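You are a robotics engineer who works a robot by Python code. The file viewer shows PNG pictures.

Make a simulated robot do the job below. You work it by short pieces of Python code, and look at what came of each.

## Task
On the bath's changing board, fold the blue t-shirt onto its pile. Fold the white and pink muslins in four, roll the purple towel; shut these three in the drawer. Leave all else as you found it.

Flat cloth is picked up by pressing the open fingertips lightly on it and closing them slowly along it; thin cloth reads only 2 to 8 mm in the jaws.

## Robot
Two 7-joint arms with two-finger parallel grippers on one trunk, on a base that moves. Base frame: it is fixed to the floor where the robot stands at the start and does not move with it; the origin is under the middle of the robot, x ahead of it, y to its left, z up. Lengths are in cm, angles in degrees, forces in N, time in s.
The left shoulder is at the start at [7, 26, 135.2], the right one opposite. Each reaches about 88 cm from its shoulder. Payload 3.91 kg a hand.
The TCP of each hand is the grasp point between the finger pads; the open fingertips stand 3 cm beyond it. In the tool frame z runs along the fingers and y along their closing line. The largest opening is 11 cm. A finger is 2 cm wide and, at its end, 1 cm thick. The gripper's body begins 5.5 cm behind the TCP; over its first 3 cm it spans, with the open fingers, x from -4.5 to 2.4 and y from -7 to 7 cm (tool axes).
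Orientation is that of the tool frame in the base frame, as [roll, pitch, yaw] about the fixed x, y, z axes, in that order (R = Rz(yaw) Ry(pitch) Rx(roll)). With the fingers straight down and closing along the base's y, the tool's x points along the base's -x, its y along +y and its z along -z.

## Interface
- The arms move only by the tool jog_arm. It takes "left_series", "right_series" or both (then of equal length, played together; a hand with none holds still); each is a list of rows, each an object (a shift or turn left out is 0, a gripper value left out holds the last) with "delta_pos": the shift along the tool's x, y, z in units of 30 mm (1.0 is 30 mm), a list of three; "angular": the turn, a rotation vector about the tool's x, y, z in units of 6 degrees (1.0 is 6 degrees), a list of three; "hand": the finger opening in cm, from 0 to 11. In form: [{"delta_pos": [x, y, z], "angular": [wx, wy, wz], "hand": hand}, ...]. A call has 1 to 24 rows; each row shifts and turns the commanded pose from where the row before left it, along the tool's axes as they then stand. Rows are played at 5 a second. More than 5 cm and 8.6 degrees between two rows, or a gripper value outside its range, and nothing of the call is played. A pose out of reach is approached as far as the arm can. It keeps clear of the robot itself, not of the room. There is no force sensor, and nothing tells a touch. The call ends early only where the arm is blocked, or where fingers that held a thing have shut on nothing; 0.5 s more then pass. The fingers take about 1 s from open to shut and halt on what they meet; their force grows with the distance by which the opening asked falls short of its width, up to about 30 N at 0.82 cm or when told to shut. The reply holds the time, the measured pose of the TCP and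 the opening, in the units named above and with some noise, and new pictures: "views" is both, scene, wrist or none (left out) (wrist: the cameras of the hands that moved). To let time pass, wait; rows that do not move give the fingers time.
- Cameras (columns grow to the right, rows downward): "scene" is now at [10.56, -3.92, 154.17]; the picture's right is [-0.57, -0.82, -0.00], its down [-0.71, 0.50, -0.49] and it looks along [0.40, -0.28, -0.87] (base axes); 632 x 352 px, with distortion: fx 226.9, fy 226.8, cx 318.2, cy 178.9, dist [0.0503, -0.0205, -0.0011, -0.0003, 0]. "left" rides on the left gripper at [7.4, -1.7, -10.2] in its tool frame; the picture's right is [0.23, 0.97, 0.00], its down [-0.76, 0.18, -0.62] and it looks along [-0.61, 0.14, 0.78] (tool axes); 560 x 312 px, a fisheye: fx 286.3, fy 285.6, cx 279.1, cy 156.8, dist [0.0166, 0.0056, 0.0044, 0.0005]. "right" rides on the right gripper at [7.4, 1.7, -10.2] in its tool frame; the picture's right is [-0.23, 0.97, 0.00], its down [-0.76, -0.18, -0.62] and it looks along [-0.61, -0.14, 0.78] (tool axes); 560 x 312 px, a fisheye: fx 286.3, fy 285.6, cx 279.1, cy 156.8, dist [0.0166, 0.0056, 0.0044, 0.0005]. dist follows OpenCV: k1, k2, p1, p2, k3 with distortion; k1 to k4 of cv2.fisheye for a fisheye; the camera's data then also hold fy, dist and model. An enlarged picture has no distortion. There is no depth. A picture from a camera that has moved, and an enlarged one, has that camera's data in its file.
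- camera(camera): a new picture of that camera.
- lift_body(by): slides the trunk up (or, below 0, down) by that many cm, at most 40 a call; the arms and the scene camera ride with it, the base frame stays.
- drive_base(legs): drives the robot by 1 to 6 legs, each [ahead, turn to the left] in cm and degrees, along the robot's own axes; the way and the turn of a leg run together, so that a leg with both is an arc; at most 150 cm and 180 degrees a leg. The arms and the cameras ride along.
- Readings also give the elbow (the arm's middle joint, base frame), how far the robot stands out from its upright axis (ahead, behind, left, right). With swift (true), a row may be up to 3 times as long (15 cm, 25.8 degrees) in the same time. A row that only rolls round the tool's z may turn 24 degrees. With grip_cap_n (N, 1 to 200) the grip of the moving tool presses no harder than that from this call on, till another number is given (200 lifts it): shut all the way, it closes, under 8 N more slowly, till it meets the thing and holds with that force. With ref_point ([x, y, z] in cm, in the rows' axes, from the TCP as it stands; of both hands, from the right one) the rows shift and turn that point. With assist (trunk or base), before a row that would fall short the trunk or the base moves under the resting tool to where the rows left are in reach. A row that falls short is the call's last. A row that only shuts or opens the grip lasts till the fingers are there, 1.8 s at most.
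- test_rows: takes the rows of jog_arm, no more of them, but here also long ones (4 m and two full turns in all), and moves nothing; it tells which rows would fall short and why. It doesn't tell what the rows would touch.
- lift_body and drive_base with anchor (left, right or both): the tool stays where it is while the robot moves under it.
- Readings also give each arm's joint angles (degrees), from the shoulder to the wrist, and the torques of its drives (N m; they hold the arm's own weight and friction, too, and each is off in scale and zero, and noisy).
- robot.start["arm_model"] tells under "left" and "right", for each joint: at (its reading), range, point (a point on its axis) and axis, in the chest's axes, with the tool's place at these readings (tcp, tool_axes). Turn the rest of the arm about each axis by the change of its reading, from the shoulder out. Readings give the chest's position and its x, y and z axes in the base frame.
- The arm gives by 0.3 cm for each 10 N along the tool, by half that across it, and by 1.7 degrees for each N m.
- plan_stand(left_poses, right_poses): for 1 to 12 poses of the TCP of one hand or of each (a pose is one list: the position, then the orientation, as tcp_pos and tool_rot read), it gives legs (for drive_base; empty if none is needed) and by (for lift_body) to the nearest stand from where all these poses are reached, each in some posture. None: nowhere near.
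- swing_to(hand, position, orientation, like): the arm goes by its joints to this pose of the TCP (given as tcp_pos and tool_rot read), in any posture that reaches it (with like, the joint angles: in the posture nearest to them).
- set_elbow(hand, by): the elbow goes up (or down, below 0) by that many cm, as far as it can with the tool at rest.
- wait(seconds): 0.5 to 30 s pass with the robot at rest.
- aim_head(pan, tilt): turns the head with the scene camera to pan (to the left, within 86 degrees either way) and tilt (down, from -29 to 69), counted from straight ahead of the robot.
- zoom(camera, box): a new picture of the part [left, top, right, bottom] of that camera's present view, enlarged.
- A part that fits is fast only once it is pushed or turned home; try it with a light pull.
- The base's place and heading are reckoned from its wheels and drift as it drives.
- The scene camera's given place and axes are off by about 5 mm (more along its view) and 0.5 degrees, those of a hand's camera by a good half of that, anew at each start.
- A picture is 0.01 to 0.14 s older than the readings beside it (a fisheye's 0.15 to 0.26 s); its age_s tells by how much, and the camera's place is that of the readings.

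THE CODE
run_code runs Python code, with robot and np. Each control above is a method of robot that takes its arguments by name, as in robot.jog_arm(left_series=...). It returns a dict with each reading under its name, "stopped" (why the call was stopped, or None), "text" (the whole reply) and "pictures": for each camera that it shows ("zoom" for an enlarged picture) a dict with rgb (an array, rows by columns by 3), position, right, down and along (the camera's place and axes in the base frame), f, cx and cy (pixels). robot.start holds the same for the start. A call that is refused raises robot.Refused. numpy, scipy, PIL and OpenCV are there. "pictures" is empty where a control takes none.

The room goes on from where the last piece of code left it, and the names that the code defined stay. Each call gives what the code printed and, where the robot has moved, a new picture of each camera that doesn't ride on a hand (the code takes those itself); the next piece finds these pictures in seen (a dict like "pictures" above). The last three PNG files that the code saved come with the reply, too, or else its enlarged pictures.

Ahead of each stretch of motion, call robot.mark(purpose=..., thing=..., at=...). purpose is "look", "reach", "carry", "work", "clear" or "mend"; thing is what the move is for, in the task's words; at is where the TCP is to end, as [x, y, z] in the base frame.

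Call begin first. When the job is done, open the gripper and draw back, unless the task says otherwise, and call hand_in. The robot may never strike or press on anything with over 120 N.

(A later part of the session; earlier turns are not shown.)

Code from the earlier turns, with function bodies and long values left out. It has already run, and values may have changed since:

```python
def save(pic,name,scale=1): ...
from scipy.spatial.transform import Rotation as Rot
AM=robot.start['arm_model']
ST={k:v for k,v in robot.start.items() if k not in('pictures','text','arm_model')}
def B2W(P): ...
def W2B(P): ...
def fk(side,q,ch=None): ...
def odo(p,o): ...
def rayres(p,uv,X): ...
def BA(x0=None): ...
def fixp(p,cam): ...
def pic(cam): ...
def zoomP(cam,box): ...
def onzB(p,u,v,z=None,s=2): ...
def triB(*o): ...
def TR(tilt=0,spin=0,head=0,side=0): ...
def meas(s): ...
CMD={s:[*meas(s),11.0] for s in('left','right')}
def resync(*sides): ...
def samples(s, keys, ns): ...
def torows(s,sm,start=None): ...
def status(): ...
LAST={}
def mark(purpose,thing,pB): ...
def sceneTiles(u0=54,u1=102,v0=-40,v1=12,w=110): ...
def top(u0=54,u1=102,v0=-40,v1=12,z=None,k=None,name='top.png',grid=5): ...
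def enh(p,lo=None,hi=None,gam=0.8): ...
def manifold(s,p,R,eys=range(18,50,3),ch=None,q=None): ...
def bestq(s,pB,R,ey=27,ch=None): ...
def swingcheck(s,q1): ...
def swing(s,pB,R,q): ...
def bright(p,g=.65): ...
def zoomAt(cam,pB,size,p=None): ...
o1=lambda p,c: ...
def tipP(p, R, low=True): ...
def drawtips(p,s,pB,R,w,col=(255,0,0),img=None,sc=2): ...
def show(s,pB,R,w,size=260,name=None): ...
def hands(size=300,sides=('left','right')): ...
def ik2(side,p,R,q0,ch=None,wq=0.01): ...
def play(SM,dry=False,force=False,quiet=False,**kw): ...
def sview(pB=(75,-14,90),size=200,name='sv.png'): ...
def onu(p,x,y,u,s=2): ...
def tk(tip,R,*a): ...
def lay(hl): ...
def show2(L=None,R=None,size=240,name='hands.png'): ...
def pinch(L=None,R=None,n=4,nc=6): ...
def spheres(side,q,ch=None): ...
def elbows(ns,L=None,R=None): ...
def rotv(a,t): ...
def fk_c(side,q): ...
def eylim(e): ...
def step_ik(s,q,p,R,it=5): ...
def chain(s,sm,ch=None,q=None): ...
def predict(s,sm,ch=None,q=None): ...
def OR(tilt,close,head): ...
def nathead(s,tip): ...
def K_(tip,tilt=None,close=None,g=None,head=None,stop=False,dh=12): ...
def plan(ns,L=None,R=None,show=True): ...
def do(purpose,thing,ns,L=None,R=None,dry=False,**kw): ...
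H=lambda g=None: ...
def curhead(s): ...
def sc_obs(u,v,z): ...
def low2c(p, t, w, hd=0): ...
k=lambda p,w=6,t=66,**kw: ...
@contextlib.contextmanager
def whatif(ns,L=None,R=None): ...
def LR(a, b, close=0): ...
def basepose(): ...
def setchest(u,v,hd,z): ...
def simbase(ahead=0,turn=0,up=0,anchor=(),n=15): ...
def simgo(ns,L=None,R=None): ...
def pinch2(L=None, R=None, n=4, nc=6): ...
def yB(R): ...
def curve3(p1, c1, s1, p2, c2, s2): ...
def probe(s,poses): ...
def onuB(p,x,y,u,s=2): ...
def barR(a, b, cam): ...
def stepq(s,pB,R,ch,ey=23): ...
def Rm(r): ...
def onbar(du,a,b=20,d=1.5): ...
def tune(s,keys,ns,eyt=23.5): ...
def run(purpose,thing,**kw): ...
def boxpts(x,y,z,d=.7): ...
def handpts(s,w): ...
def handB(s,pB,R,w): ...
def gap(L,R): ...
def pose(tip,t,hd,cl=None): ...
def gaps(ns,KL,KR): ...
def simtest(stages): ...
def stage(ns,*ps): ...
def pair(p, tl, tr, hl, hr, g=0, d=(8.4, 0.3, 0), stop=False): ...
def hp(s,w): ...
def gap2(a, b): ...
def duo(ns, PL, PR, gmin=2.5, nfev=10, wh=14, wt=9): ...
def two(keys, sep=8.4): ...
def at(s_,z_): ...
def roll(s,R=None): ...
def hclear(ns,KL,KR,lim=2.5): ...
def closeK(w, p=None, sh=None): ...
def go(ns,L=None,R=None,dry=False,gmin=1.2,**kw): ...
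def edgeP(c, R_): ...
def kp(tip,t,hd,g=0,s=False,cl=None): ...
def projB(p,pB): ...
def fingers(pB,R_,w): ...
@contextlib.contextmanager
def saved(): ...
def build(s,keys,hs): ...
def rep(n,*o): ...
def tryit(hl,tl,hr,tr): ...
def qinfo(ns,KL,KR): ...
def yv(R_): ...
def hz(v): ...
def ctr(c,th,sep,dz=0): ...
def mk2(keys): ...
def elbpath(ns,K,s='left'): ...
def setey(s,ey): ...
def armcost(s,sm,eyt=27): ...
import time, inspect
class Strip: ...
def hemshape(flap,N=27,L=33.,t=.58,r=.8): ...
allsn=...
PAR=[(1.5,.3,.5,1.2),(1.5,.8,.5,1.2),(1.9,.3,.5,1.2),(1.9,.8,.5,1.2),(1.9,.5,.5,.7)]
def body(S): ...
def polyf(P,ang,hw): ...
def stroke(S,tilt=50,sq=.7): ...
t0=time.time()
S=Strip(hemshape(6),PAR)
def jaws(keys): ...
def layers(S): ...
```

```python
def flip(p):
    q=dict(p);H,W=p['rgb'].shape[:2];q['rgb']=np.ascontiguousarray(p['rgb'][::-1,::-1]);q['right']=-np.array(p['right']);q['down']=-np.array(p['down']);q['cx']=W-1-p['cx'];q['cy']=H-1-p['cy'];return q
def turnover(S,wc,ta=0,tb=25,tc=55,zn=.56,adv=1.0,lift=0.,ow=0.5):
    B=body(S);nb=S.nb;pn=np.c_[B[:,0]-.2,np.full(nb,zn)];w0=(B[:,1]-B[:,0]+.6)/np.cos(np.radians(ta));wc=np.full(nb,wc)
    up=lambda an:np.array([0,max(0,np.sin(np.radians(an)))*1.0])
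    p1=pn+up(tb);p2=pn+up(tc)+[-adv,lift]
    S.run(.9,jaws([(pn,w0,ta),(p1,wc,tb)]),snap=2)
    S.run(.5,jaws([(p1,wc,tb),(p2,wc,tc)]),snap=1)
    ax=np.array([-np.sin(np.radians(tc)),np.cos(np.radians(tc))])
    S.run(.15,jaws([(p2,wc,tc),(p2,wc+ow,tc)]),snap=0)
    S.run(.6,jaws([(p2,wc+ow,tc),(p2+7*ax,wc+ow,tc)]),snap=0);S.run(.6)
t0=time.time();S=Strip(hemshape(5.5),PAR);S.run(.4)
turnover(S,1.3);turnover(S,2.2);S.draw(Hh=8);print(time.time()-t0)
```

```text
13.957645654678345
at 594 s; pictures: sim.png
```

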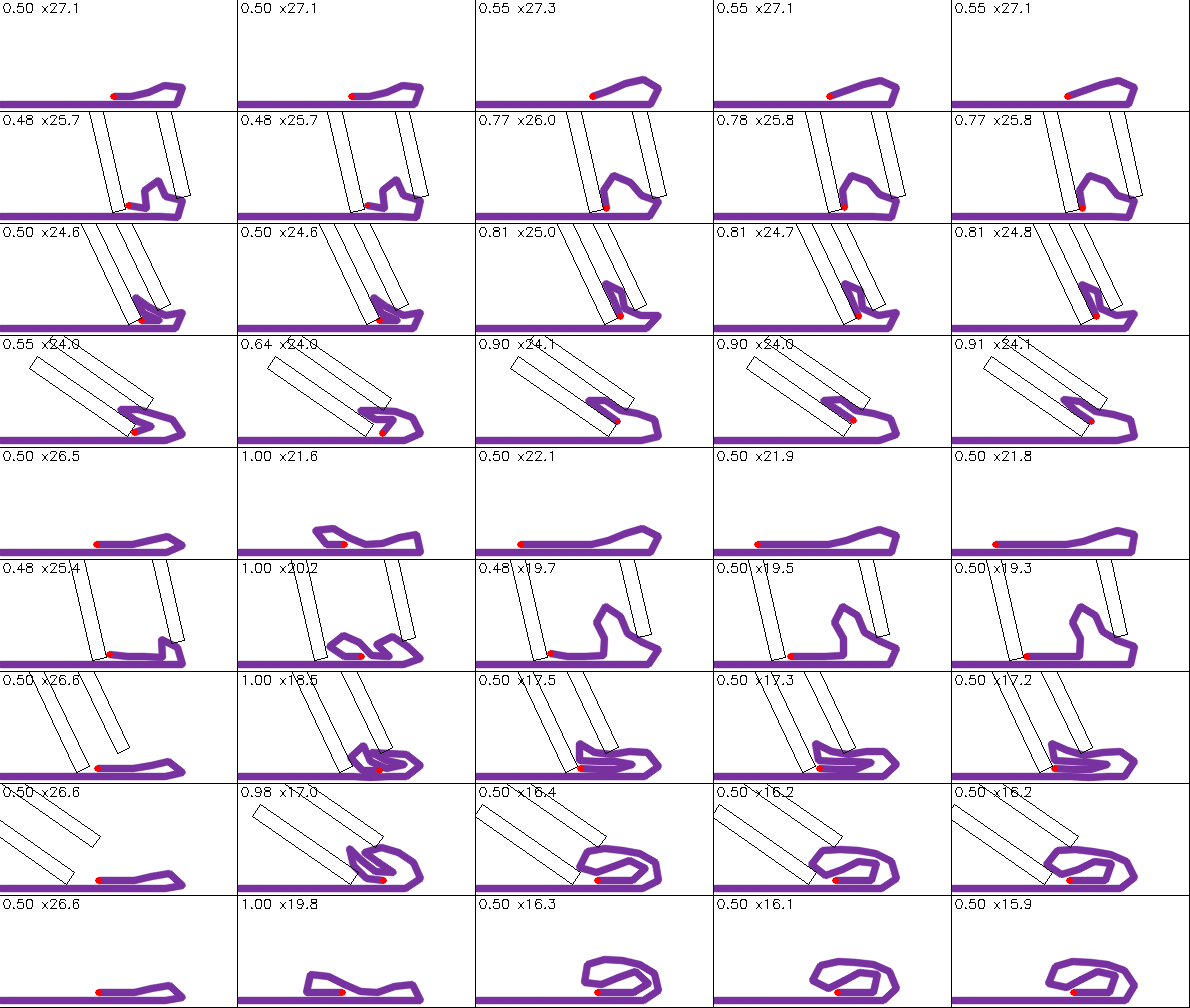

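```python
def spiral(turns,r0=1.0,N=27,L=33.,t=.6):
    th=np.linspace(0,turns*2*np.pi,600);r=r0+t*th/2/np.pi;a=-np.pi/2+(th[-1]-th)   # angle about the centre; the outer end leaves at the bottom toward -x
    P=np.c_[r*np.cos(a),r*np.sin(a)+r[-1]+.29];s=np.r_[0,np.cumsum(np.linalg.norm(np.diff(P,axis=0),axis=1))];P[:,0]+=L-s[-1]
    P=np.vstack([P,[0,.29]]);s=np.r_[s,L];q=np.linspace(0,L,N);return np.c_[np.interp(q,s,P[:,0]),np.interp(q,s,P[:,1])]
t0=time.time();allsn=[]
for tn in (1.0,1.2,1.4,1.6,1.85,2.1,2.4):
    S=Strip(spiral(tn,1.2),PAR);S.run(1.5);allsn+=S.snaps
S.snaps=allsn;S.draw(Hh=7);print(time.time()-t0)
```

```text
11.775687456130981
at 594 s; pictures: sim.png
```

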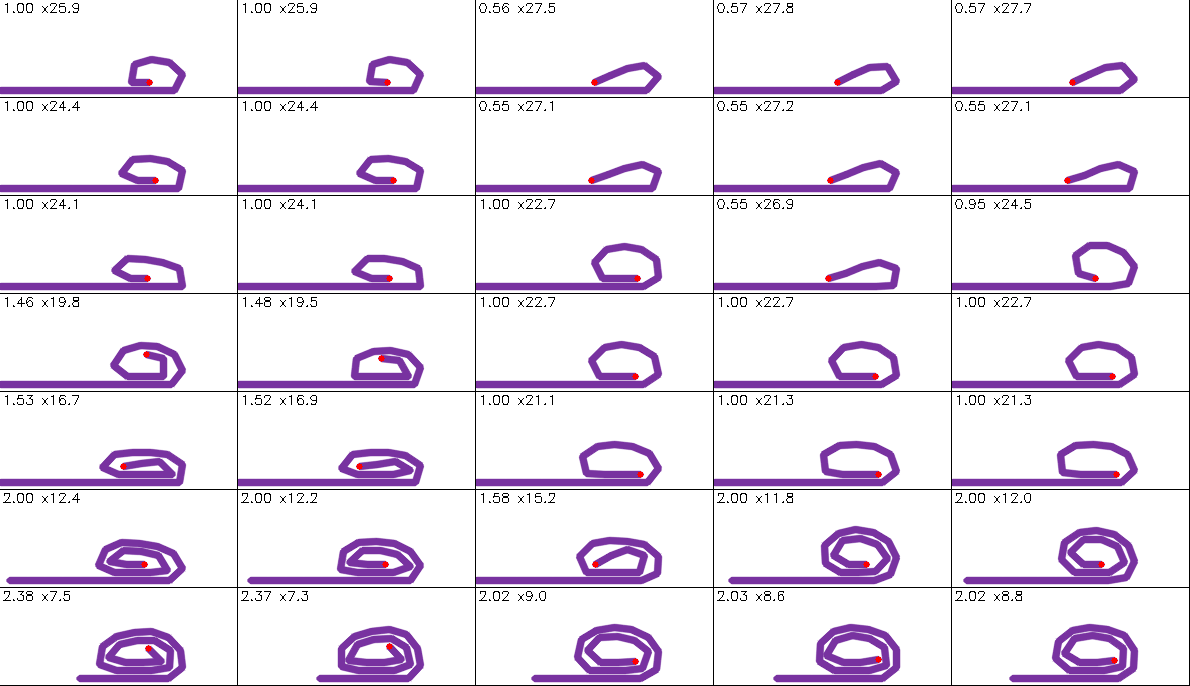

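```python
def g3shape(d,Hc,N=27,L=33.):
    # crest at height Hc, flap of length d hanging on the -x side, the body comes down and runs toward -x
    r=.3;P=[[-r,Hc-d+.3],[-r,Hc-.3],[0,Hc],[r,Hc-.3],[r,1.8],[r-.4,.7],[r-1.5,.29],[-40,.29]];P=np.array(P,float)
    s=np.r_[0,np.cumsum(np.linalg.norm(np.diff(P,axis=0),axis=1))];q=np.linspace(0,L,N);X=np.c_[np.interp(q,s,P[:,0]),np.interp(q,s,P[:,1])];X[:,0]-=X[-1,0];return X
def tuck(d,path,N=27,depth=1.6,w=1.2,PARS=None,wd=(-3,2.5),ow=1.0):
    Hc=11.;X0=g3shape(d,Hc,N);xc=X0[:,0].max()-.3;S=Strip(X0,PARS or PAR);nb=S.nb
    def key(x,z,an,w_):
        a=np.radians(an);return (np.repeat([[xc+x-w_/2*np.cos(a),z-w_/2*np.sin(a)]],nb,0),w_,an)
    k0=key(0,Hc-depth,0,w);S.run(.3,jaws([k0,k0]),snap=0);kp_=k0
    for x,z,an,T in path:
        k=key(x,z,an,w);S.run(T,jaws([kp_,k]));kp_=k
    k=key(x,z+ow/2*np.sin(np.radians(an)),an,w+ow);S.run(.2,jaws([kp_,k]),snap=0)
    k2=key(x+wd[0],z+wd[1]+ow/2,an,w+ow);S.run(.35,jaws([k,k2]),snap=0);S.run(.9);return S
t0=time.time();allsn=[]
for d in (4.45,5.7):
    S=tuck(d,[(2.5,6,40,.5),(0,3.2,55,.5),(-2.5,1.9,55,.4)],w=1.1);allsn+=S.snaps
S.snaps=allsn;S.draw(Hh=9);print(time.time()-t0)
```

```text
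11.781965732574463
at 594 s; pictures: sim.png
```

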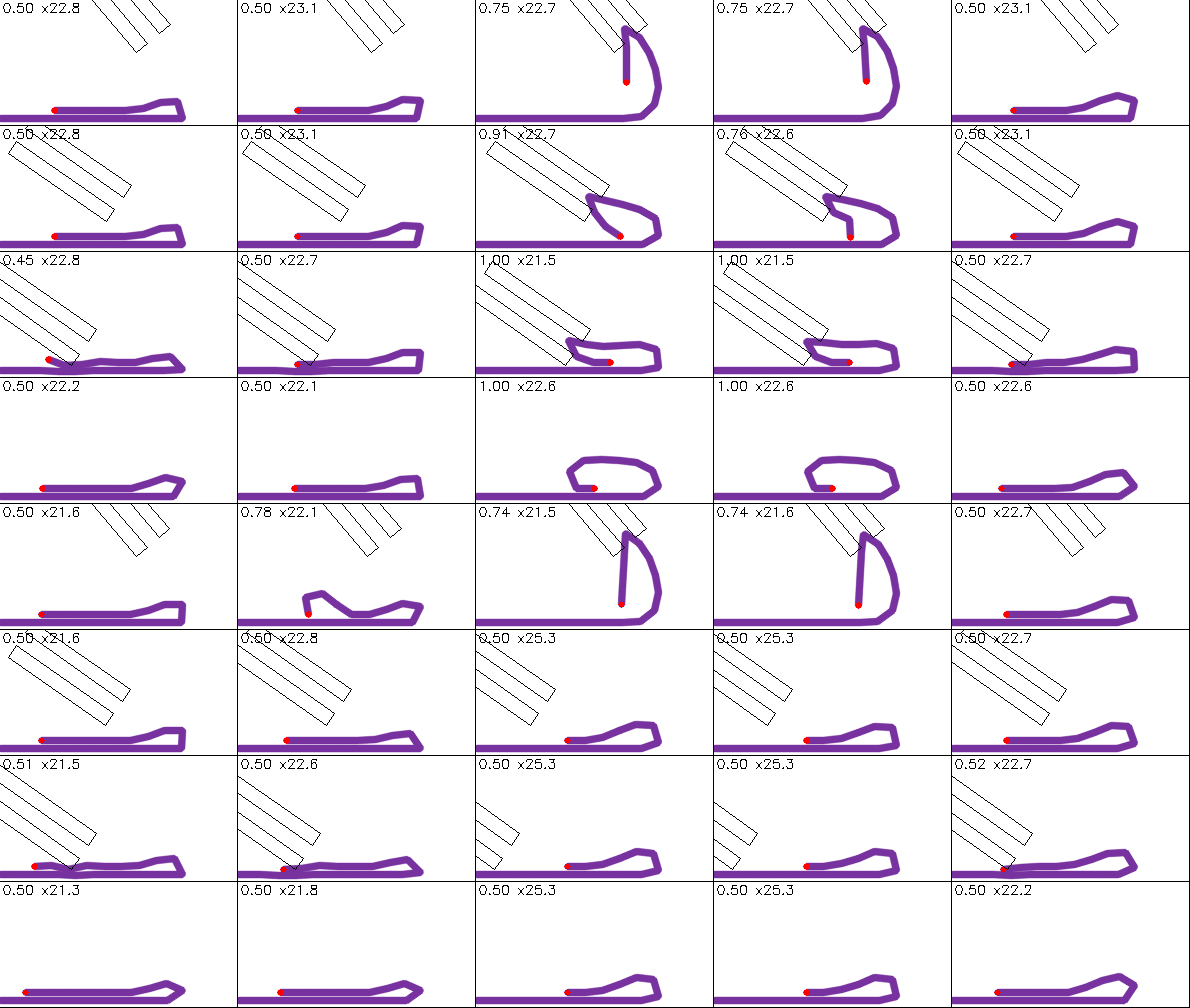

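```python
def tube(d=3.8,top_=4.5,H=3.0,N=27,L=33.):
    r1=(H-.58)/2;r2=H/2;a=np.linspace(0,np.pi,20)
    P=[[d-r1*np.pi/2,.87]]+[[-r1*np.sin(x),.87+r1-r1*np.cos(x)] for x in a]+[[top_-1.5+r2*np.sin(x),.29+r2+r2*np.cos(x)] for x in a]+[[-40,.29]];P=np.array(P)
    s=np.r_[0,np.cumsum(np.linalg.norm(np.diff(P,axis=0),axis=1))];q=np.linspace(0,L,N);X=np.c_[np.interp(q,s,P[:,0]),np.interp(q,s,P[:,1])];X[:,0]-=X[-1,0];return X
def stroke(S,tilt=45,hw=1.,zf=(.0,.0),sq=.6,rel=True,far=1.0):
    B=body(S);a=np.radians(tilt);n=np.array([np.cos(a),np.sin(a)]);nb=S.nb
    d=np.array([(X@n).max() for X in S.X])+.29+hw
    z0=hw*np.sin(a)+.4;c0=np.c_[(d-z0*n[1])/n[0],np.full(nb,z0)]
    W=B[:,1]-B[:,0];D=(W+B[:,2])/2+.3;Ht=D*.95
    c1=c0-[1.0,0];c2=np.c_[c0[:,0]-1.0-1.75*D,Ht-sq+hw*np.sin(a)];c3=c2+np.c_[-far*.9*D,-.12*D]
    S.run(.15,polyf([c0+[.3,0],c1],tilt,hw),snap=0);S.run(1.0,polyf([c1,c2],tilt,hw),snap=2);S.run(.5,polyf([c2,c3],tilt,hw),snap=1)
    if rel: S.run(.2,polyf([c3,c3+[0,4]],tilt,hw),snap=0);S.run(.7)
t0=time.time();S=Strip(tube(4.2,5),PAR);S.run(.8)
stroke(S);stroke(S);S.draw(Hh=8);print(time.time()-t0)
```

```text
8.187443494796753
at 594 s; pictures: sim.png
```

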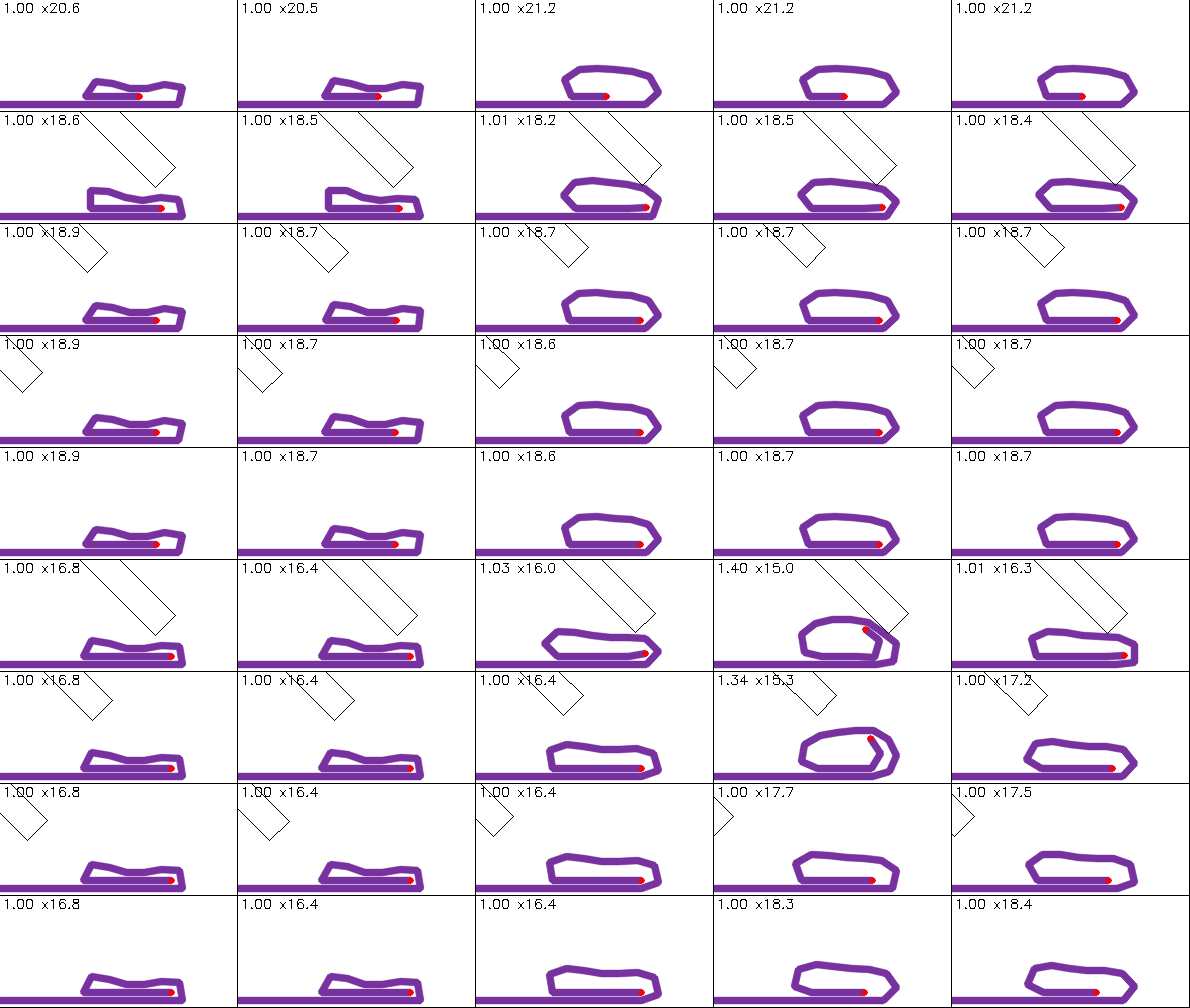

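```python
def WR(roll,tilt=86,head=0): 
    # hand pointing along head; roll>0: counter-clockwise seen from behind (its top goes left)
    R_=OR(tilt,head,head);return R_@Rot.from_euler('z',-roll,degrees=True).as_matrix()
def tipC(p,R_): return np.array(p,float)-3*W2B(R_[:,2])
print(W2B(WR(90)[:,0]))
for hd in (18.7,10,28):
  for zc in (142.8,134,126,120):
    with saved():
        setchest(20.4,-23.5,hd,zc);o=[]
        for v in (-22,-10):
            R_=WR(0);q,e=bestq('right',tipC((62,v,82.5),R_),R_,ey=24)
            o.append((q.round().astype(int).tolist(),round(e,2),W2B(fk('right',q)[2][3]).round().tolist()))
        print(hd,zc,o)
```

```text
[ 0. -1. -0.]
18.7 142.8 [([-9, -20, -20, 44, 54, 44, 20], 0.05, [28.0, -34.0, 107.0]), ([-1, -22, -45, 35, 73, 23, 31], 5.95, [32.0, -30.0, 109.0])]
18.7 134 [([-7, -3, -63, 69, 83, 7, 20], 0.01, [31.0, -42.0, 96.0]), ([0, -22, -59, 43, 83, 11, 26], 1.01, [32.0, -30.0, 100.0])]
18.7 126 [([-11, 0, -61, 95, 79, 6, -1], 0.0, [29.0, -45.0, 89.0]), ([-3, -18, -63, 70, 83, 7, 4], 0.04, [30.0, -33.0, 91.0])]
18.7 120 [([-12, -1, -62, 109, 79, 5, -15], 0.0, [28.0, -45.0, 83.0]), ([-4, -17, -65, 86, 83, 6, -11], 0.04, [30.0, -33.0, 85.0])]
10 142.8 [([-9, -21, -18, 44, 40, 48, 8], 0.04, [27.0, -34.0, 108.0]), ([-3, -22, -49, 38, 66, 24, 25], 6.91, [29.0, -32.0, 109.0])]
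10 134 [([-2, -5, -73, 64, 83, 2, 22], 0.02, [30.0, -42.0, 97.0]), ([3, -22, -73, 39, 83, 2, 28], 2.1, [31.0, -31.0, 100.0])]
10 126 [([-6, -1, -69, 90, 79, 2, 0], 0.01, [28.0, -45.0, 88.0]), ([0, -20, -72, 63, 83, 3, 8], 0.05, [30.0, -32.0, 91.0])]
10 120 [([-7, -1, -69, 104, 79, 0, -14], 0.01, [28.0, -45.0, 82.0]), ([-1, -18, -72, 80, 83, 1, -8], 0.04, [30.0, -33.0, 85.0])]
28 142.8 [([-8, -17, -23, 42, 69, 38, 33], 0.05, [31.0, -33.0, 107.0]), ([0, -22, -39, 32, 78, 22, 36], 4.85, [34.0, -28.0, 108.0])]
28 134 [([-12, -3, -53, 74, 83, 11, 19], 0.01, [31.0, -42.0, 97.0]), ([-2, -22, -47, 48, 83, 17, 24], 0.07, [32.0, -29.0, 100.0])]
28 126 [([-17, 0, -54, 99, 81, 9, -1], 0.0, [30.0, -45.0, 89.0]), ([-7, -16, -54, 77, 83, 11, 1], 0.04, [31.0, -33.0, 90.0])]
28 120 [([-18, -1, -55, 113, 80, 9, -15], 0.0, [29.0, -45.0, 83.0]), ([-8, -15, -57, 93, 83, 9, -13], 0.03, [30.0, -34.0, 84.0])]
at 594 s; pictures: none, as the robot has not moved
```

```python
for hd in (18.7,5):
  for zc in (136,128,122):
    with saved():
        setchest(20.4,-23.5,hd,zc);o=[]
        for v in (-22,-9):
            R_=WR(0);q,e=bestq('left',tipC((62,v,82.5),R_),R_,ey=23)
            o.append((q.round().astype(int).tolist(),round(e,2),W2B(fk('left',q)[2][3]).round().tolist()))
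        print(hd,zc,o)
        o=[]
        for tip,t,hh in (((70,-23,80),40,35),((70,3,80),45,55)):
            p,R_=pose(tip,t,hh,0);q,e=bestq('right',p,R_,ey=24);o.append((q.round().astype(int).tolist(),round(e,2),W2B(fk('right',q)[2][3]).round().tolist()))
        print('      R',o)
print(AM['left']['axis'] if 'axis' in AM['left'] else AM['left'].keys())
```

```text
18.7 136 [([-5, -12, -64, 56, 49, 20, 12], 0.03, [21.0, -7.0, 100.0]), ([-13, -2, -37, 77, 19, 20, -1], 0.0, [14.0, -1.0, 99.0])]
      R [([-11, -2, -8, 104, -5, -54, 30], 0.0, [31.0, -45.0, 98.0]), ([22, -1, -54, 71, -2, -42, 80], 0.0, [49.0, -38.0, 102.0])]
18.7 128 [([-3, -5, -73, 80, 55, 4, 2], 0.01, [19.0, -3.0, 91.0]), ([-19, -2, -33, 97, 13, 6, -10], 0.0, [11.0, -3.0, 91.0])]
      R [([-10, -2, -8, 118, -8, -69, 33], 0.0, [32.0, -45.0, 90.0]), ([21, 0, -48, 86, -8, -56, 79], 0.0, [49.0, -38.0, 94.0])]
18.7 122 [([-1, -4, -78, 93, 59, -5, -6], 0.01, [20.0, -2.0, 84.0]), ([-20, -2, -35, 109, 15, -4, -14], 0.0, [10.0, -3.0, 86.0])]
      R [([-6, -3, -15, 127, 19, -81, 12], 0.03, [33.0, -43.0, 84.0]), ([23, -1, -44, 94, -17, -66, 86], 0.0, [51.0, -38.0, 88.0])]
5 136 [([-5, -7, -65, 60, 63, 14, 18], 0.02, [24.0, -5.0, 99.0]), ([-21, -3, -24, 84, 18, 22, -3], 0.0, [15.0, -1.0, 100.0])]
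      R [([-1, -1, -23, 95, -5, -54, 33], 0.0, [31.0, -46.0, 98.0]), ([35, -11, -75, 54, -9, -33, 97], 0.03, [50.0, -37.0, 106.0])]
5 128 [([-7, -2, -68, 85, 63, 5, 2], 0.0, [22.0, -2.0, 90.0]), ([-26, -3, -24, 103, 16, 9, -9], 0.0, [11.0, -1.0, 93.0])]
      R [([0, -1, -24, 108, -10, -69, 39], 0.0, [33.0, -47.0, 90.0]), ([38, -7, -71, 71, -18, -46, 103], 0.02, [52.0, -39.0, 99.0])]
5 122 [([-8, -2, -67, 99, 61, 0, -11], 0.0, [21.0, -1.0, 85.0]), ([-28, -3, -26, 115, 18, 0, -14], 0.0, [10.0, -1.0, 87.0])]
      R [([2, -6, -17, 116, -24, -80, 45], 0.03, [33.0, -43.0, 85.0]), ([41, -7, -67, 79, -29, -54, 112], 0.01, [54.0, -39.0, 95.0])]
[[0.0, -1.0, 0.0002], [0.9587, 0.0001, 0.2843], [-0.2819, 0.1319, 0.9503], [-0.7746, -0.6158, -0.1443], [-0.3549, 0.2344, 0.905], [-0.5515, -0.8341, -0.0002], [-0.0007, 0.0002, 1.0]]
at 594 s; pictures: none, as the robot has not moved
```

```python
ns=[4,4]
KR=[kp((84.5,-14.5,100),64,37,cl=18),kp((89.5,-15.5,95),60,37,cl=16,s=True)]
KL=[kp((63,-9,90),47,-24,4),kp((70.5,-16,85),40,-27,4.6,s=True)]
elbows(ns,KL,KR);qinfo(ns,KL,KR);hclear(ns,KL,KR,4);print(gaps(ns,KL,KR))
with whatif(ns,KL,KR):
    K2=[kp((73,-18,80.8),40,-27,4.6,s=True)];print(gaps([4],K2,None) if False else gap2(samples('left',K2,[4])[-1],tuple(CMD['right'])));elbows([4],K2,None)
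go(ns,L=KL,R=KR,dry=True)
```

```text
left ey [25, 22, 20, 20] J5 [-34, -29, -19, -11] {} 0.0
right ey [26, 26, 27, 27] J5 [-4, -7, -10, -12] {} 0.0
   left J6 [-44, -50, -52, -50] J4 [115, 107, 96, 80]
   right J6 [-40, -40, -39, -35] J4 [107, 101, 93, 83]
 hand clear {}
[13.7, 11.1, 7.4, 4.8]
4.44420297982438
left ey [20, 19] J5 [-10, -8] {} 0.01
rows 8 max step 3.8 cm 2.7 deg
  left q [9, -7, -34, 77, -10, -49, -1] ikerr 0.00 dq 8 maxJ5 34 elb [ 29.   0. 106.] {}
  right q [15, 3, -10, 81, -13, -34, 28] ikerr 0.00 dq 5 maxJ5 13 elb [ 48. -43. 107.] {}
  test: every row is in reach
at 594 s; pictures: scene
```

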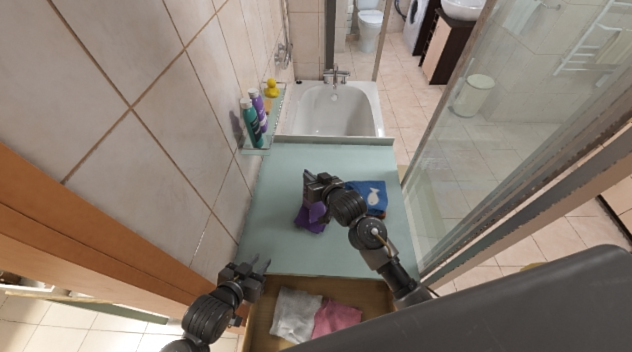

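```python
for hl in (-34,-38,-42):
    KL=[kp((63,-9,90),47,hl+8,4,cl=-24),kp((70,-16,85),40,hl,4.6,s=True,cl=-27)]
    elbows(ns,KL,None);print(gaps(ns,KL,KR))
    with whatif(ns,KL,KR):
        K2=[kp((73,-18,80.8),40,hl,4.6,s=True,cl=-27)];print(gap2(samples('left',K2,[4])[-1],tuple(CMD['right'])));elbows([4],K2,None)
```

```text
left ey [25, 22, 20, 20] J5 [-34, -32, -26, -21] {} 0.01
[13.7, 11.0, 7.8, 5.3]
4.362989570550443
left ey [20, 19] J5 [-19, -17] {} 0.01
left ey [25, 23, 21, 20] J5 [-35, -38, -34, -27] {'wall': (3.1, 9)} 0.0
[13.7, 11.0, 8.0, 5.4]
4.274306374700449
left ey [20, 19] J5 [-25, -21] {} 0.0
left ey [26, 24, 22, 20] J5 [-36, -43, -42, -33] {'wall': (1.5, 9)} 0.0
[13.7, 11.0, 8.2, 5.5]
4.152820826060429
left ey [20, 19] J5 [-30, -26] {} 0.01
at 594 s; pictures: none, as the robot has not moved
```

```python
mark('carry','purple towel',KR[-1][0])
go([4,4],R=KR,quiet=True)
z=zoomAt('left',(76,-16,82),130);LAST['left']=z;save(bright(z,.7),'l.png',2)
z2=zoomAt('scene',(77,-15,81),100);LAST['sv']=z2;save(bright(z2,.7),'sv.png',2)
```

```text
L [52.7  -1.71 95.48] err [ 0.01  0.04 -0.01] 0.3 w 2.88 q [-22, 0, -4, 118, -34, -42, 2] elb [  8.  -0. 106.] {}
R [ 87.46 -17.09  97.16] err [ 0.04 -0.02 -0.07] 0.2 w 0.25 q [15, 3, -10, 81, -13, -34, 28] elb [ 48. -43. 107.] {}
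  t 596.3 chest [ 20.41 -23.46 142.83]
at 597 s; pictures: scene, l.png, sv.png
```

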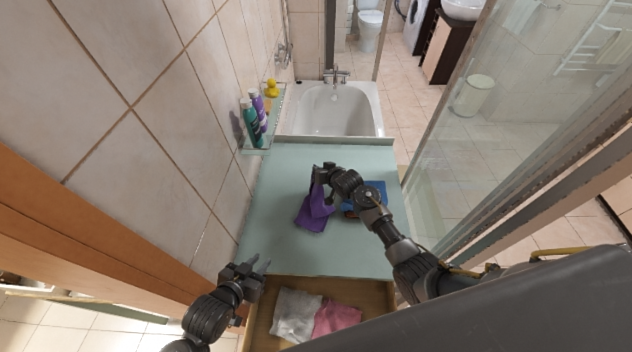

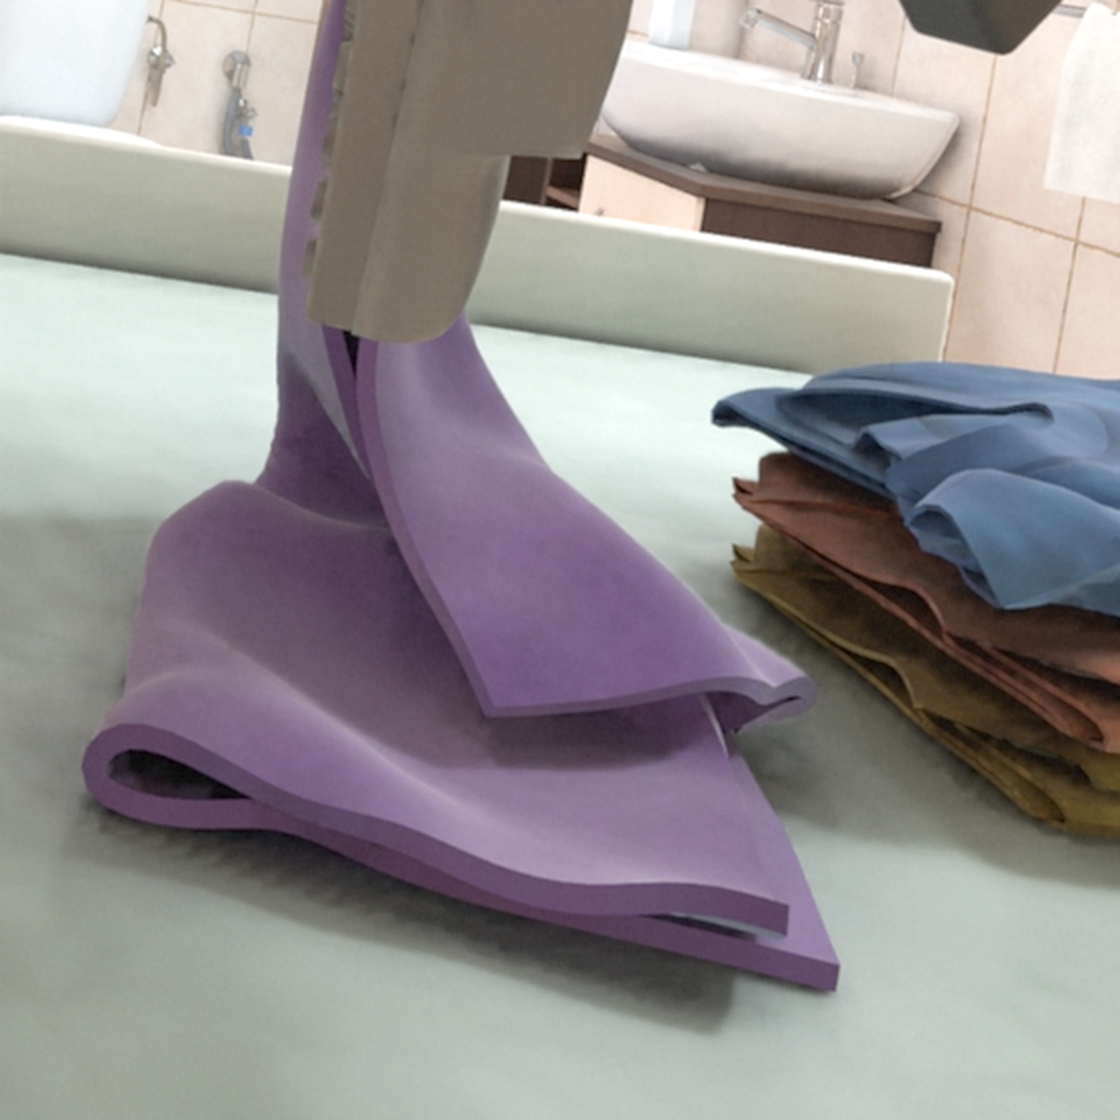

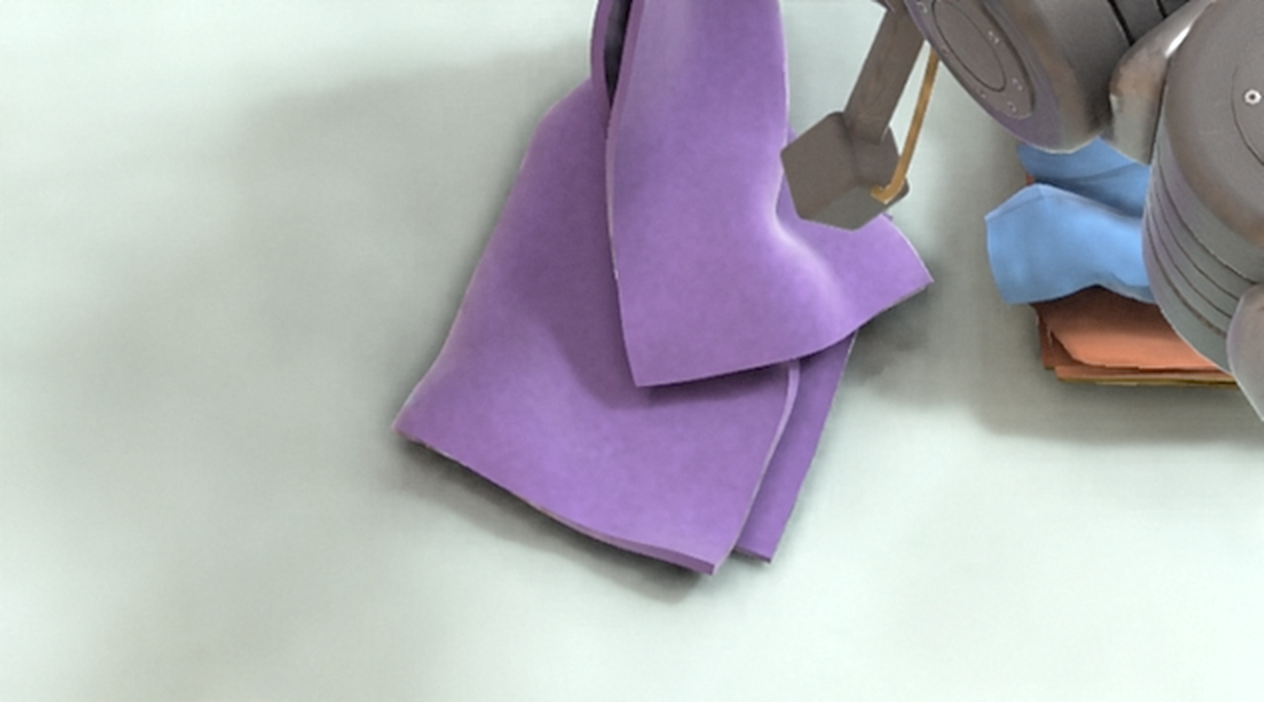

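```python
zl,zs=LAST['left'],LAST['sv']
c2=triB((zl,788,904,2),(zs,717,562,2));print('C2',c2)
c3=triB((zl,839,966,2),(zs,773,555,2));print('C3',c3)
print('C1',triB((zl,497,708,2),(zs,637,385,2)))
for zz in (81.0,81.5): print(zz,'long edge',[onzB(zs,x,y,zz,2).round(1).tolist() for x,y in ((745,500),(775,440),(793,380))],'short',[onzB(zs,x,y,zz,2).round(1).tolist() for x,y in ((640,540),(560,512))])
print('lower edge',[onzB(zs,x,y,80.3,2).round(1).tolist() for x,y in ((800,480),(830,400))])
print('flap edge',[onzB(zs,x,y,82.3,2).round(1).tolist() for x,y in ((720,378),(800,358))])
```

```text
C2 (array([ 69.66, -18.07,  81.73]), array([0.02, 0.02]))
C3 (array([ 70.58, -19.72,  80.38]), array([0.01, 0.01]))
C1 (array([ 75.28, -15.29,  82.04]), array([0.02, 0.02]))
81.0 long edge [[72.1, -18.8, 81.0], [74.1, -19.6, 81.0], [76.3, -20.1, 81.0]] short [[70.6, -15.7, 81.0], [71.4, -13.1, 81.0]]
81.5 long edge [[71.8, -18.8, 81.5], [73.9, -19.6, 81.5], [76.0, -20.1, 81.5]] short [[70.3, -15.7, 81.5], [71.1, -13.2, 81.5]]
lower edge [[73.2, -20.5, 80.3], [76.0, -21.3, 80.3]]
flap edge [[75.5, -17.9, 82.3], [76.3, -20.3, 82.3]]
at 597 s; pictures: none, as the robot has not moved
```

```python
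RL=OR(37,-21,-21);dl=np.array([np.cos(np.radians(69)),np.sin(np.radians(69)),0])
E2=np.array([71.85,-18.85,80.65]);w0=4.4;cL=E2+dl*(w0/2-.35)
gL=edgeP(cL,RL);print(gL,fingers(gL,RL,w0))
hov=gL-3.5*W2B(RL[:,2])
q,e=bestq('left',hov,RL,ey=25.5);print(e);swingcheck('left',q)
q0=np.array(ST['left_joint angles'])
print([round(gap2((*fk('left',q0+(q-q0)*t)[:2],4.4),tuple(CMD['right'])),1) for t in np.linspace(0,1,6)],gap2((B2W(gL),RL,4.4),tuple(CMD['right'])))
print([W2B(fk('left',q0+(q-q0)*t)[0]+3*fk('left',q0+(q-q0)*t)[1][:,2]).round(1).tolist() for t in np.linspace(0,1,8)])
```

```text
[ 71.5  -16.73  83.59] [[73.3, -15.07, 80.65], [71.72, -19.18, 80.65]]
0.004887222417941065
left q [ 23.   1. -61.  71.  -8. -47.  33.] elb [ 35.   6. 109.] {'wall': (2.2, 5, np.float64(1.0))} path [[53.0, -2.0, 95.0], [58.0, -8.0, 94.0], [62.0, -13.0, 93.0], [64.0, -16.0, 91.0], [67.0, -18.0, 89.0], [70.0, -16.0, 86.0]]
[np.float64(8.0), np.float64(8.0), np.float64(8.0), np.float64(7.7), np.float64(5.6), np.float64(4.1)] 3.919905062978265
[[55.0, -2.4, 93.7], [58.8, -6.8, 92.9], [61.8, -11.0, 92.0], [64.2, -14.6, 90.9], [66.0, -17.3, 89.5], [67.6, -18.7, 87.7], [69.2, -18.5, 85.8], [71.2, -16.6, 84.0]]
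at 597 s; pictures: none, as the robot has not moved
```

```python
q,e=bestq('left',hov,RL,ey=23.2);print(e);swingcheck('left',q)
mark('reach','purple towel',gL)
swing('left',hov,RL,q)
show2(L=(gL,RL,4.4),size=200)
z=LAST['left'];save(drawtips(z,'left',gL,RL,4.4,sc=2),'hands.png')
```

```text
0.0024602150036537886
left q [ 19.  -2. -54.  71.  -6. -48.  22.] elb [ 33.   4. 108.] {'wall': (3.8, 11, np.float64(0.0))} path [[53.0, -2.0, 95.0], [58.0, -7.0, 94.0], [61.0, -11.0, 92.0], [64.0, -15.0, 90.0], [67.0, -17.0, 88.0], [70.0, -16.0, 86.0]]
L [ 69.58 -16.05  86.39] err [ 0.05 -0.08  0.01] 0.1 w 2.88 q [18, -2, -53, 71, -5, -48, 21] elb [ 33.   4. 108.] {}
R [ 87.43 -17.08  97.18] err [ 0.   -0.01 -0.05] 0.2 w 0.25 q [15, 3, -10, 81, -13, -34, 28] elb [ 48. -43. 107.] {}
  t 598.8 chest [ 20.42 -23.48 142.75]
at 599 s; pictures: scene, hands.png
```

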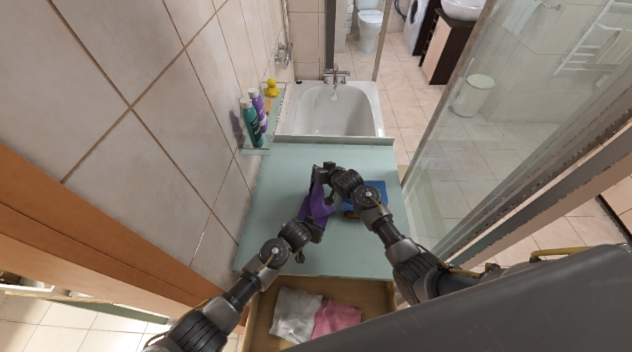

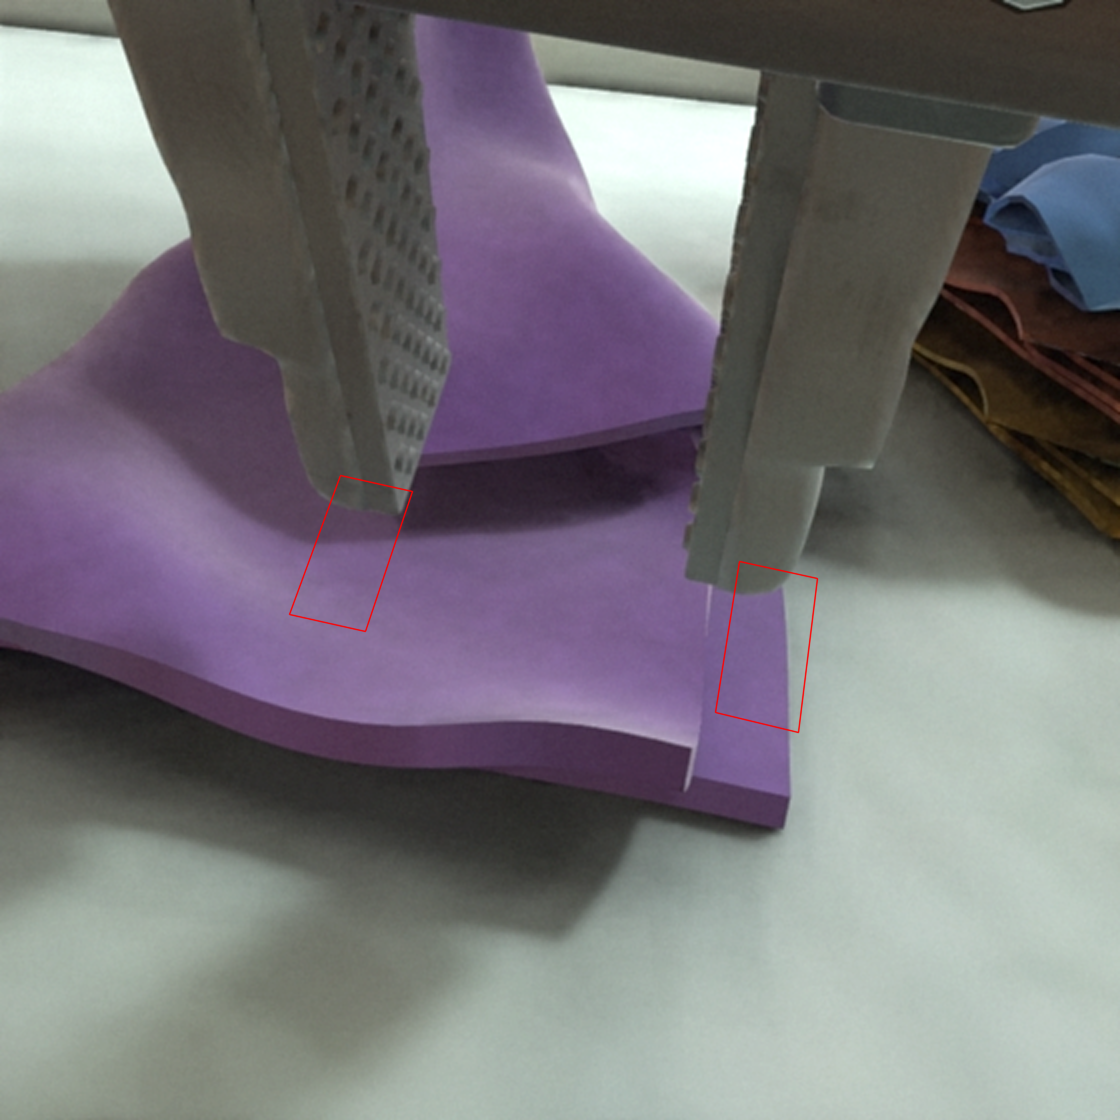

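```python
w0=4.5;cL=np.array([71.95,-18.95,80.7])+dl*(w0/2-.35);gL=edgeP(cL,RL)
mark('reach','purple towel',gL)
go([3,2],L=[(gL+[-.3,.1,1.3],RL,w0),(gL,RL,w0,'s')],quiet=True)
ns,K=closeK(w0,gL,dl*w0/2*.85)
go(ns,L=K,quiet=True)
hands(170,('left',))
```

```text
L [ 71.61 -16.76  83.7 ] err [-0.01  0.03  0.06] 0.1 w 4.46 q [21, -6, -53, 59, -4, -41, 20] elb [ 35.   2. 109.] {}
R [ 87.41 -17.07  97.19] err [-0.01 -0.01 -0.04] 0.2 w 0.25 q [15, 3, -10, 81, -13, -34, 28] elb [ 48. -43. 107.] {}
  t 600.4 chest [ 20.39 -23.46 142.76]
L [ 72.33 -15.05  83.79] err [ 0.03 -0.05  0.15] 0.2 w 0.74 q [22, -5, -51, 59, -7, -40, 20] elb [ 36.   3. 109.] {}
R [ 87.39 -17.11  97.2 ] err [-0.03 -0.04 -0.03] 0.3 w 0.25 q [15, 3, -10, 81, -13, -34, 28] elb [ 48. -43. 107.] {}
  t 602.0 chest [ 20.36 -23.49 142.75]
at 602 s; pictures: scene, hands.png
```

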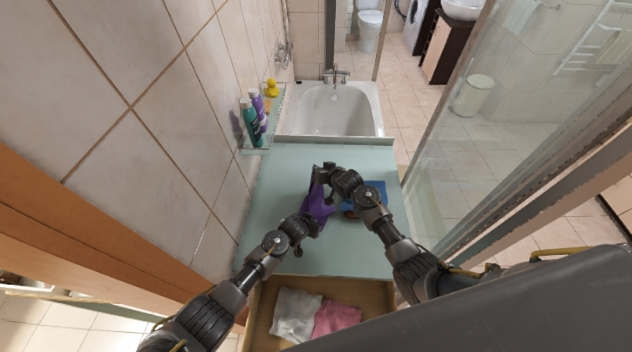

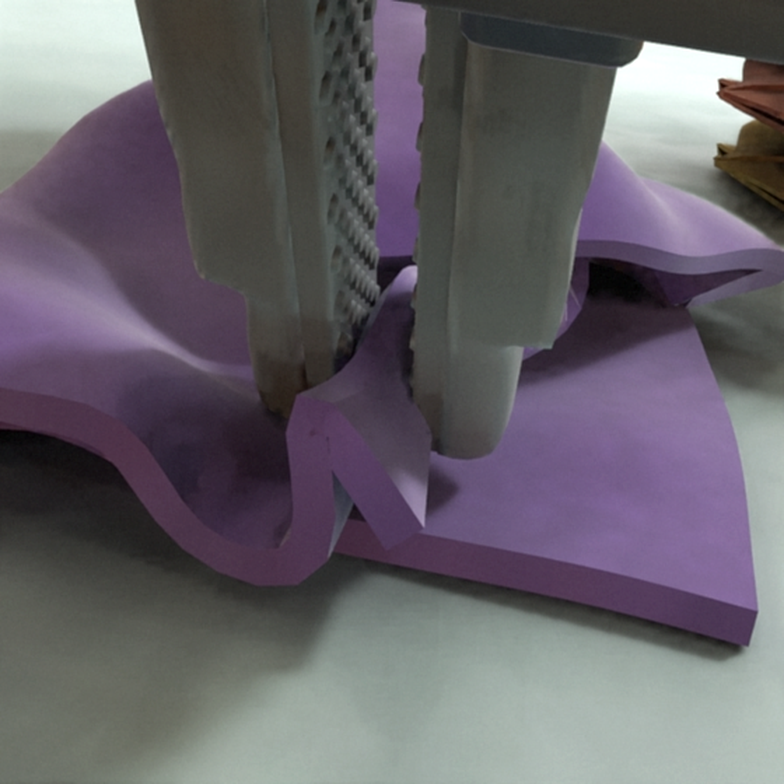

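```python
ns=[3,4,4,3]
KL=[kp((73.5,-13.5,86),42,-21,cl=-21),kp((75.5,-7,97),54,-17,cl=-23),kp((79,0,106),66,-8,cl=-22),kp((81,3,109),70,-3,s=True,cl=-20)]
KR=[kp((88.5,-16.5,97),61,37,cl=13),kp((86,-18.5,102),64,35,cl=0),kp((82.5,-20.5,107.5),68,30,cl=-18),kp((81,-21.5,109),70,28,cl=-26,s=True)]
elbows(ns,KL,KR);qinfo(ns,KL,KR);hclear(ns,KL,KR,4);print(gaps(ns,KL,KR))
a,b=samples('left',KL,ns),samples('right',KR,ns);print([round(float(np.linalg.norm(x[0]+2.2*x[1][:,2]-y[0]-2.2*y[1][:,2])),1) for x,y in zip(a,b)])
go(ns,L=KL,R=KR,dry=True)
```

```text
left ey [21, 24, 27, 30, 33, 34, 34] J5 [-7, -9, -11, -11, -7, -1, 4] {'wall': (-3.7, 7)} 0.01
right ey [27, 27, 27, 26, 24, 22, 21] J5 [-13, -15, -16, -17, -14, -11, -9] {} 0.01
   left J6 [-42, -45, -47, -47, -47, -45, -45] J4 [63, 75, 86, 94, 99, 101, 101]
   right J6 [-35, -37, -40, -44, -47, -49, -49] J4 [83, 87, 94, 101, 109, 115, 119]
 hand clear {('left', 'wall'): (0.8, 13)}
[4.1, 4.7, 6.1, 8.5, 11.4, 13.9, 15.2]
[20.4, 19.7, 18.8, 17.9, 17.0, 16.6, 16.7, 17.4, 18.4, 19.9, 21.3, 22.8, 24.2, 24.9]
rows 14 max step 3.4 cm 4.4 deg
  left q [25, 15, -43, 101, 5, -45, 10] ikerr 0.01 dq 6 maxJ5 11 elb [ 33.  16. 110.] {'wall': (-3.7, 7)}
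  right q [-2, -8, 0, 120, -9, -49, 49] ikerr 0.01 dq 4 maxJ5 17 elb [ 35. -40. 105.] {}
  test: every row is in reach
at 602 s; pictures: scene
```

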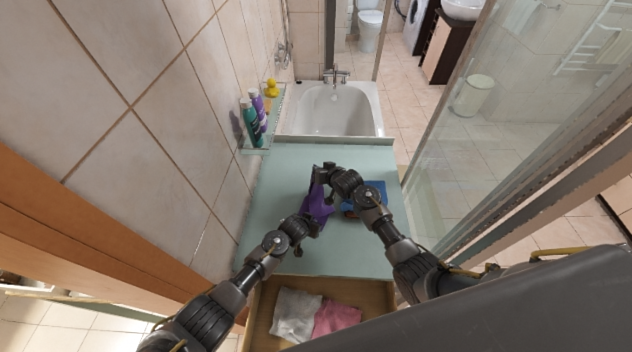

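```python
ns=[3,4,4,4]
for hl,hr in (((-17,-4,12,22),(37,36,34,33)),((-15,2,18,27),(37,37,36,35))):
    KL=[kp((73.5,-13.5,86),42,hl[0],cl=hl[0]-2),kp((75.5,-7,97),54,hl[1],cl=hl[1]-10),kp((79,0,106),66,hl[2],cl=hl[2]-18),kp((81,3.5,109),70,hl[3],s=True,cl=hl[3]-20)]
    KR=[kp((88.5,-16.5,97),61,hr[0],cl=13),kp((86,-18.5,102),64,hr[1],cl=0),kp((82.5,-20.5,107.5),68,hr[2],cl=-16),kp((81,-21.5,109),70,hr[3],cl=-22,s=True)]
    elbows(ns,KL,KR);hclear(ns,KL,KR,4);print(gaps(ns,KL,KR))
    with whatif(ns,KL,KR):
        print(np.round(ST['left_joint angles']),np.round(ST['right_joint angles']))
        n2=[3,4,4]
        L2=[kp((78,5,103),66,hl[3],cl=hl[3]-20),kp((68,5,92.5),58,hl[3],cl=hl[3]-15),kp((59,5,82.5),48,hl[3],cl=hl[3]-12,s=True)]
        R2=[kp((78,-22,103),66,hr[3],cl=-22),kp((68,-22,92.5),58,hr[3],cl=-22),kp((59,-22,82.5),48,hr[3],cl=-22,s=True)]
        elbows(n2,L2,R2);hclear(n2,L2,R2,4);print(gaps(n2,L2,R2))
```

```text
left ey [21, 24, 27, 29, 30, 29, 28, 27] J5 [-6, -3, 5, 17, 35, 52, 63, 68] {'wall': (-4.7, 5)} 0.01
right ey [27, 27, 27, 26, 25, 24, 23, 23] J5 [-13, -15, -17, -19, -21, -22, -23, -23] {} 0.01
 hand clear {}
[4.0, 4.2, 4.5, 6.9, 9.1, 10.8, 11.7]
[ 35.   5. -70.  90.  68. -55. -15.] [ -0.  -5.   3. 119. -23. -48.  62.]
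left ey [27, 29, 31, 33, 35, 36] J5 [66, 62, 63, 62, 57, 53] {'wall': (-3.9, 5)} 0.0
right ey [23, 22, 20, 20, 20, 20] J5 [-22, -19, -15, -9, -2, 2] {} 0.01
 hand clear {('left', 'wall'): (2.8, 10)}
[13.3, 13.6, 13.5, 13.4, 13.4]
left ey [21, 24, 26, 28, 28, 27, 25, 25] J5 [-5, 0, 13, 31, 52, 67, 75, 79] {'wall': (-4.9, 5)} 0.01
right ey [27, 27, 27, 26, 25, 24, 24, 24] J5 [-13, -15, -18, -21, -25, -28, -28, -29] {} 0.01
 hand clear {}
[4.0, 3.9, 3.8, 6.3, 8.2, 10.0, 10.9]
[ 39.   2. -75.  85.  79. -58. -16.] [  0.  -4.   5. 119. -29. -48.  67.]
left ey [25, 27, 29, 31, 33, 34] J5 [77, 73, 74, 73, 67, 61] {'wall': (-4.7, 5)} 0.0
right ey [23, 23, 21, 20, 20, 20] J5 [-28, -25, -20, -14, -6, -2] {} 0.0
 hand clear {('left', 'wall'): (3.4, 10)}
[12.3, 13.1, 13.2, 13.1, 12.9]
at 602 s; pictures: none, as the robot has not moved
```

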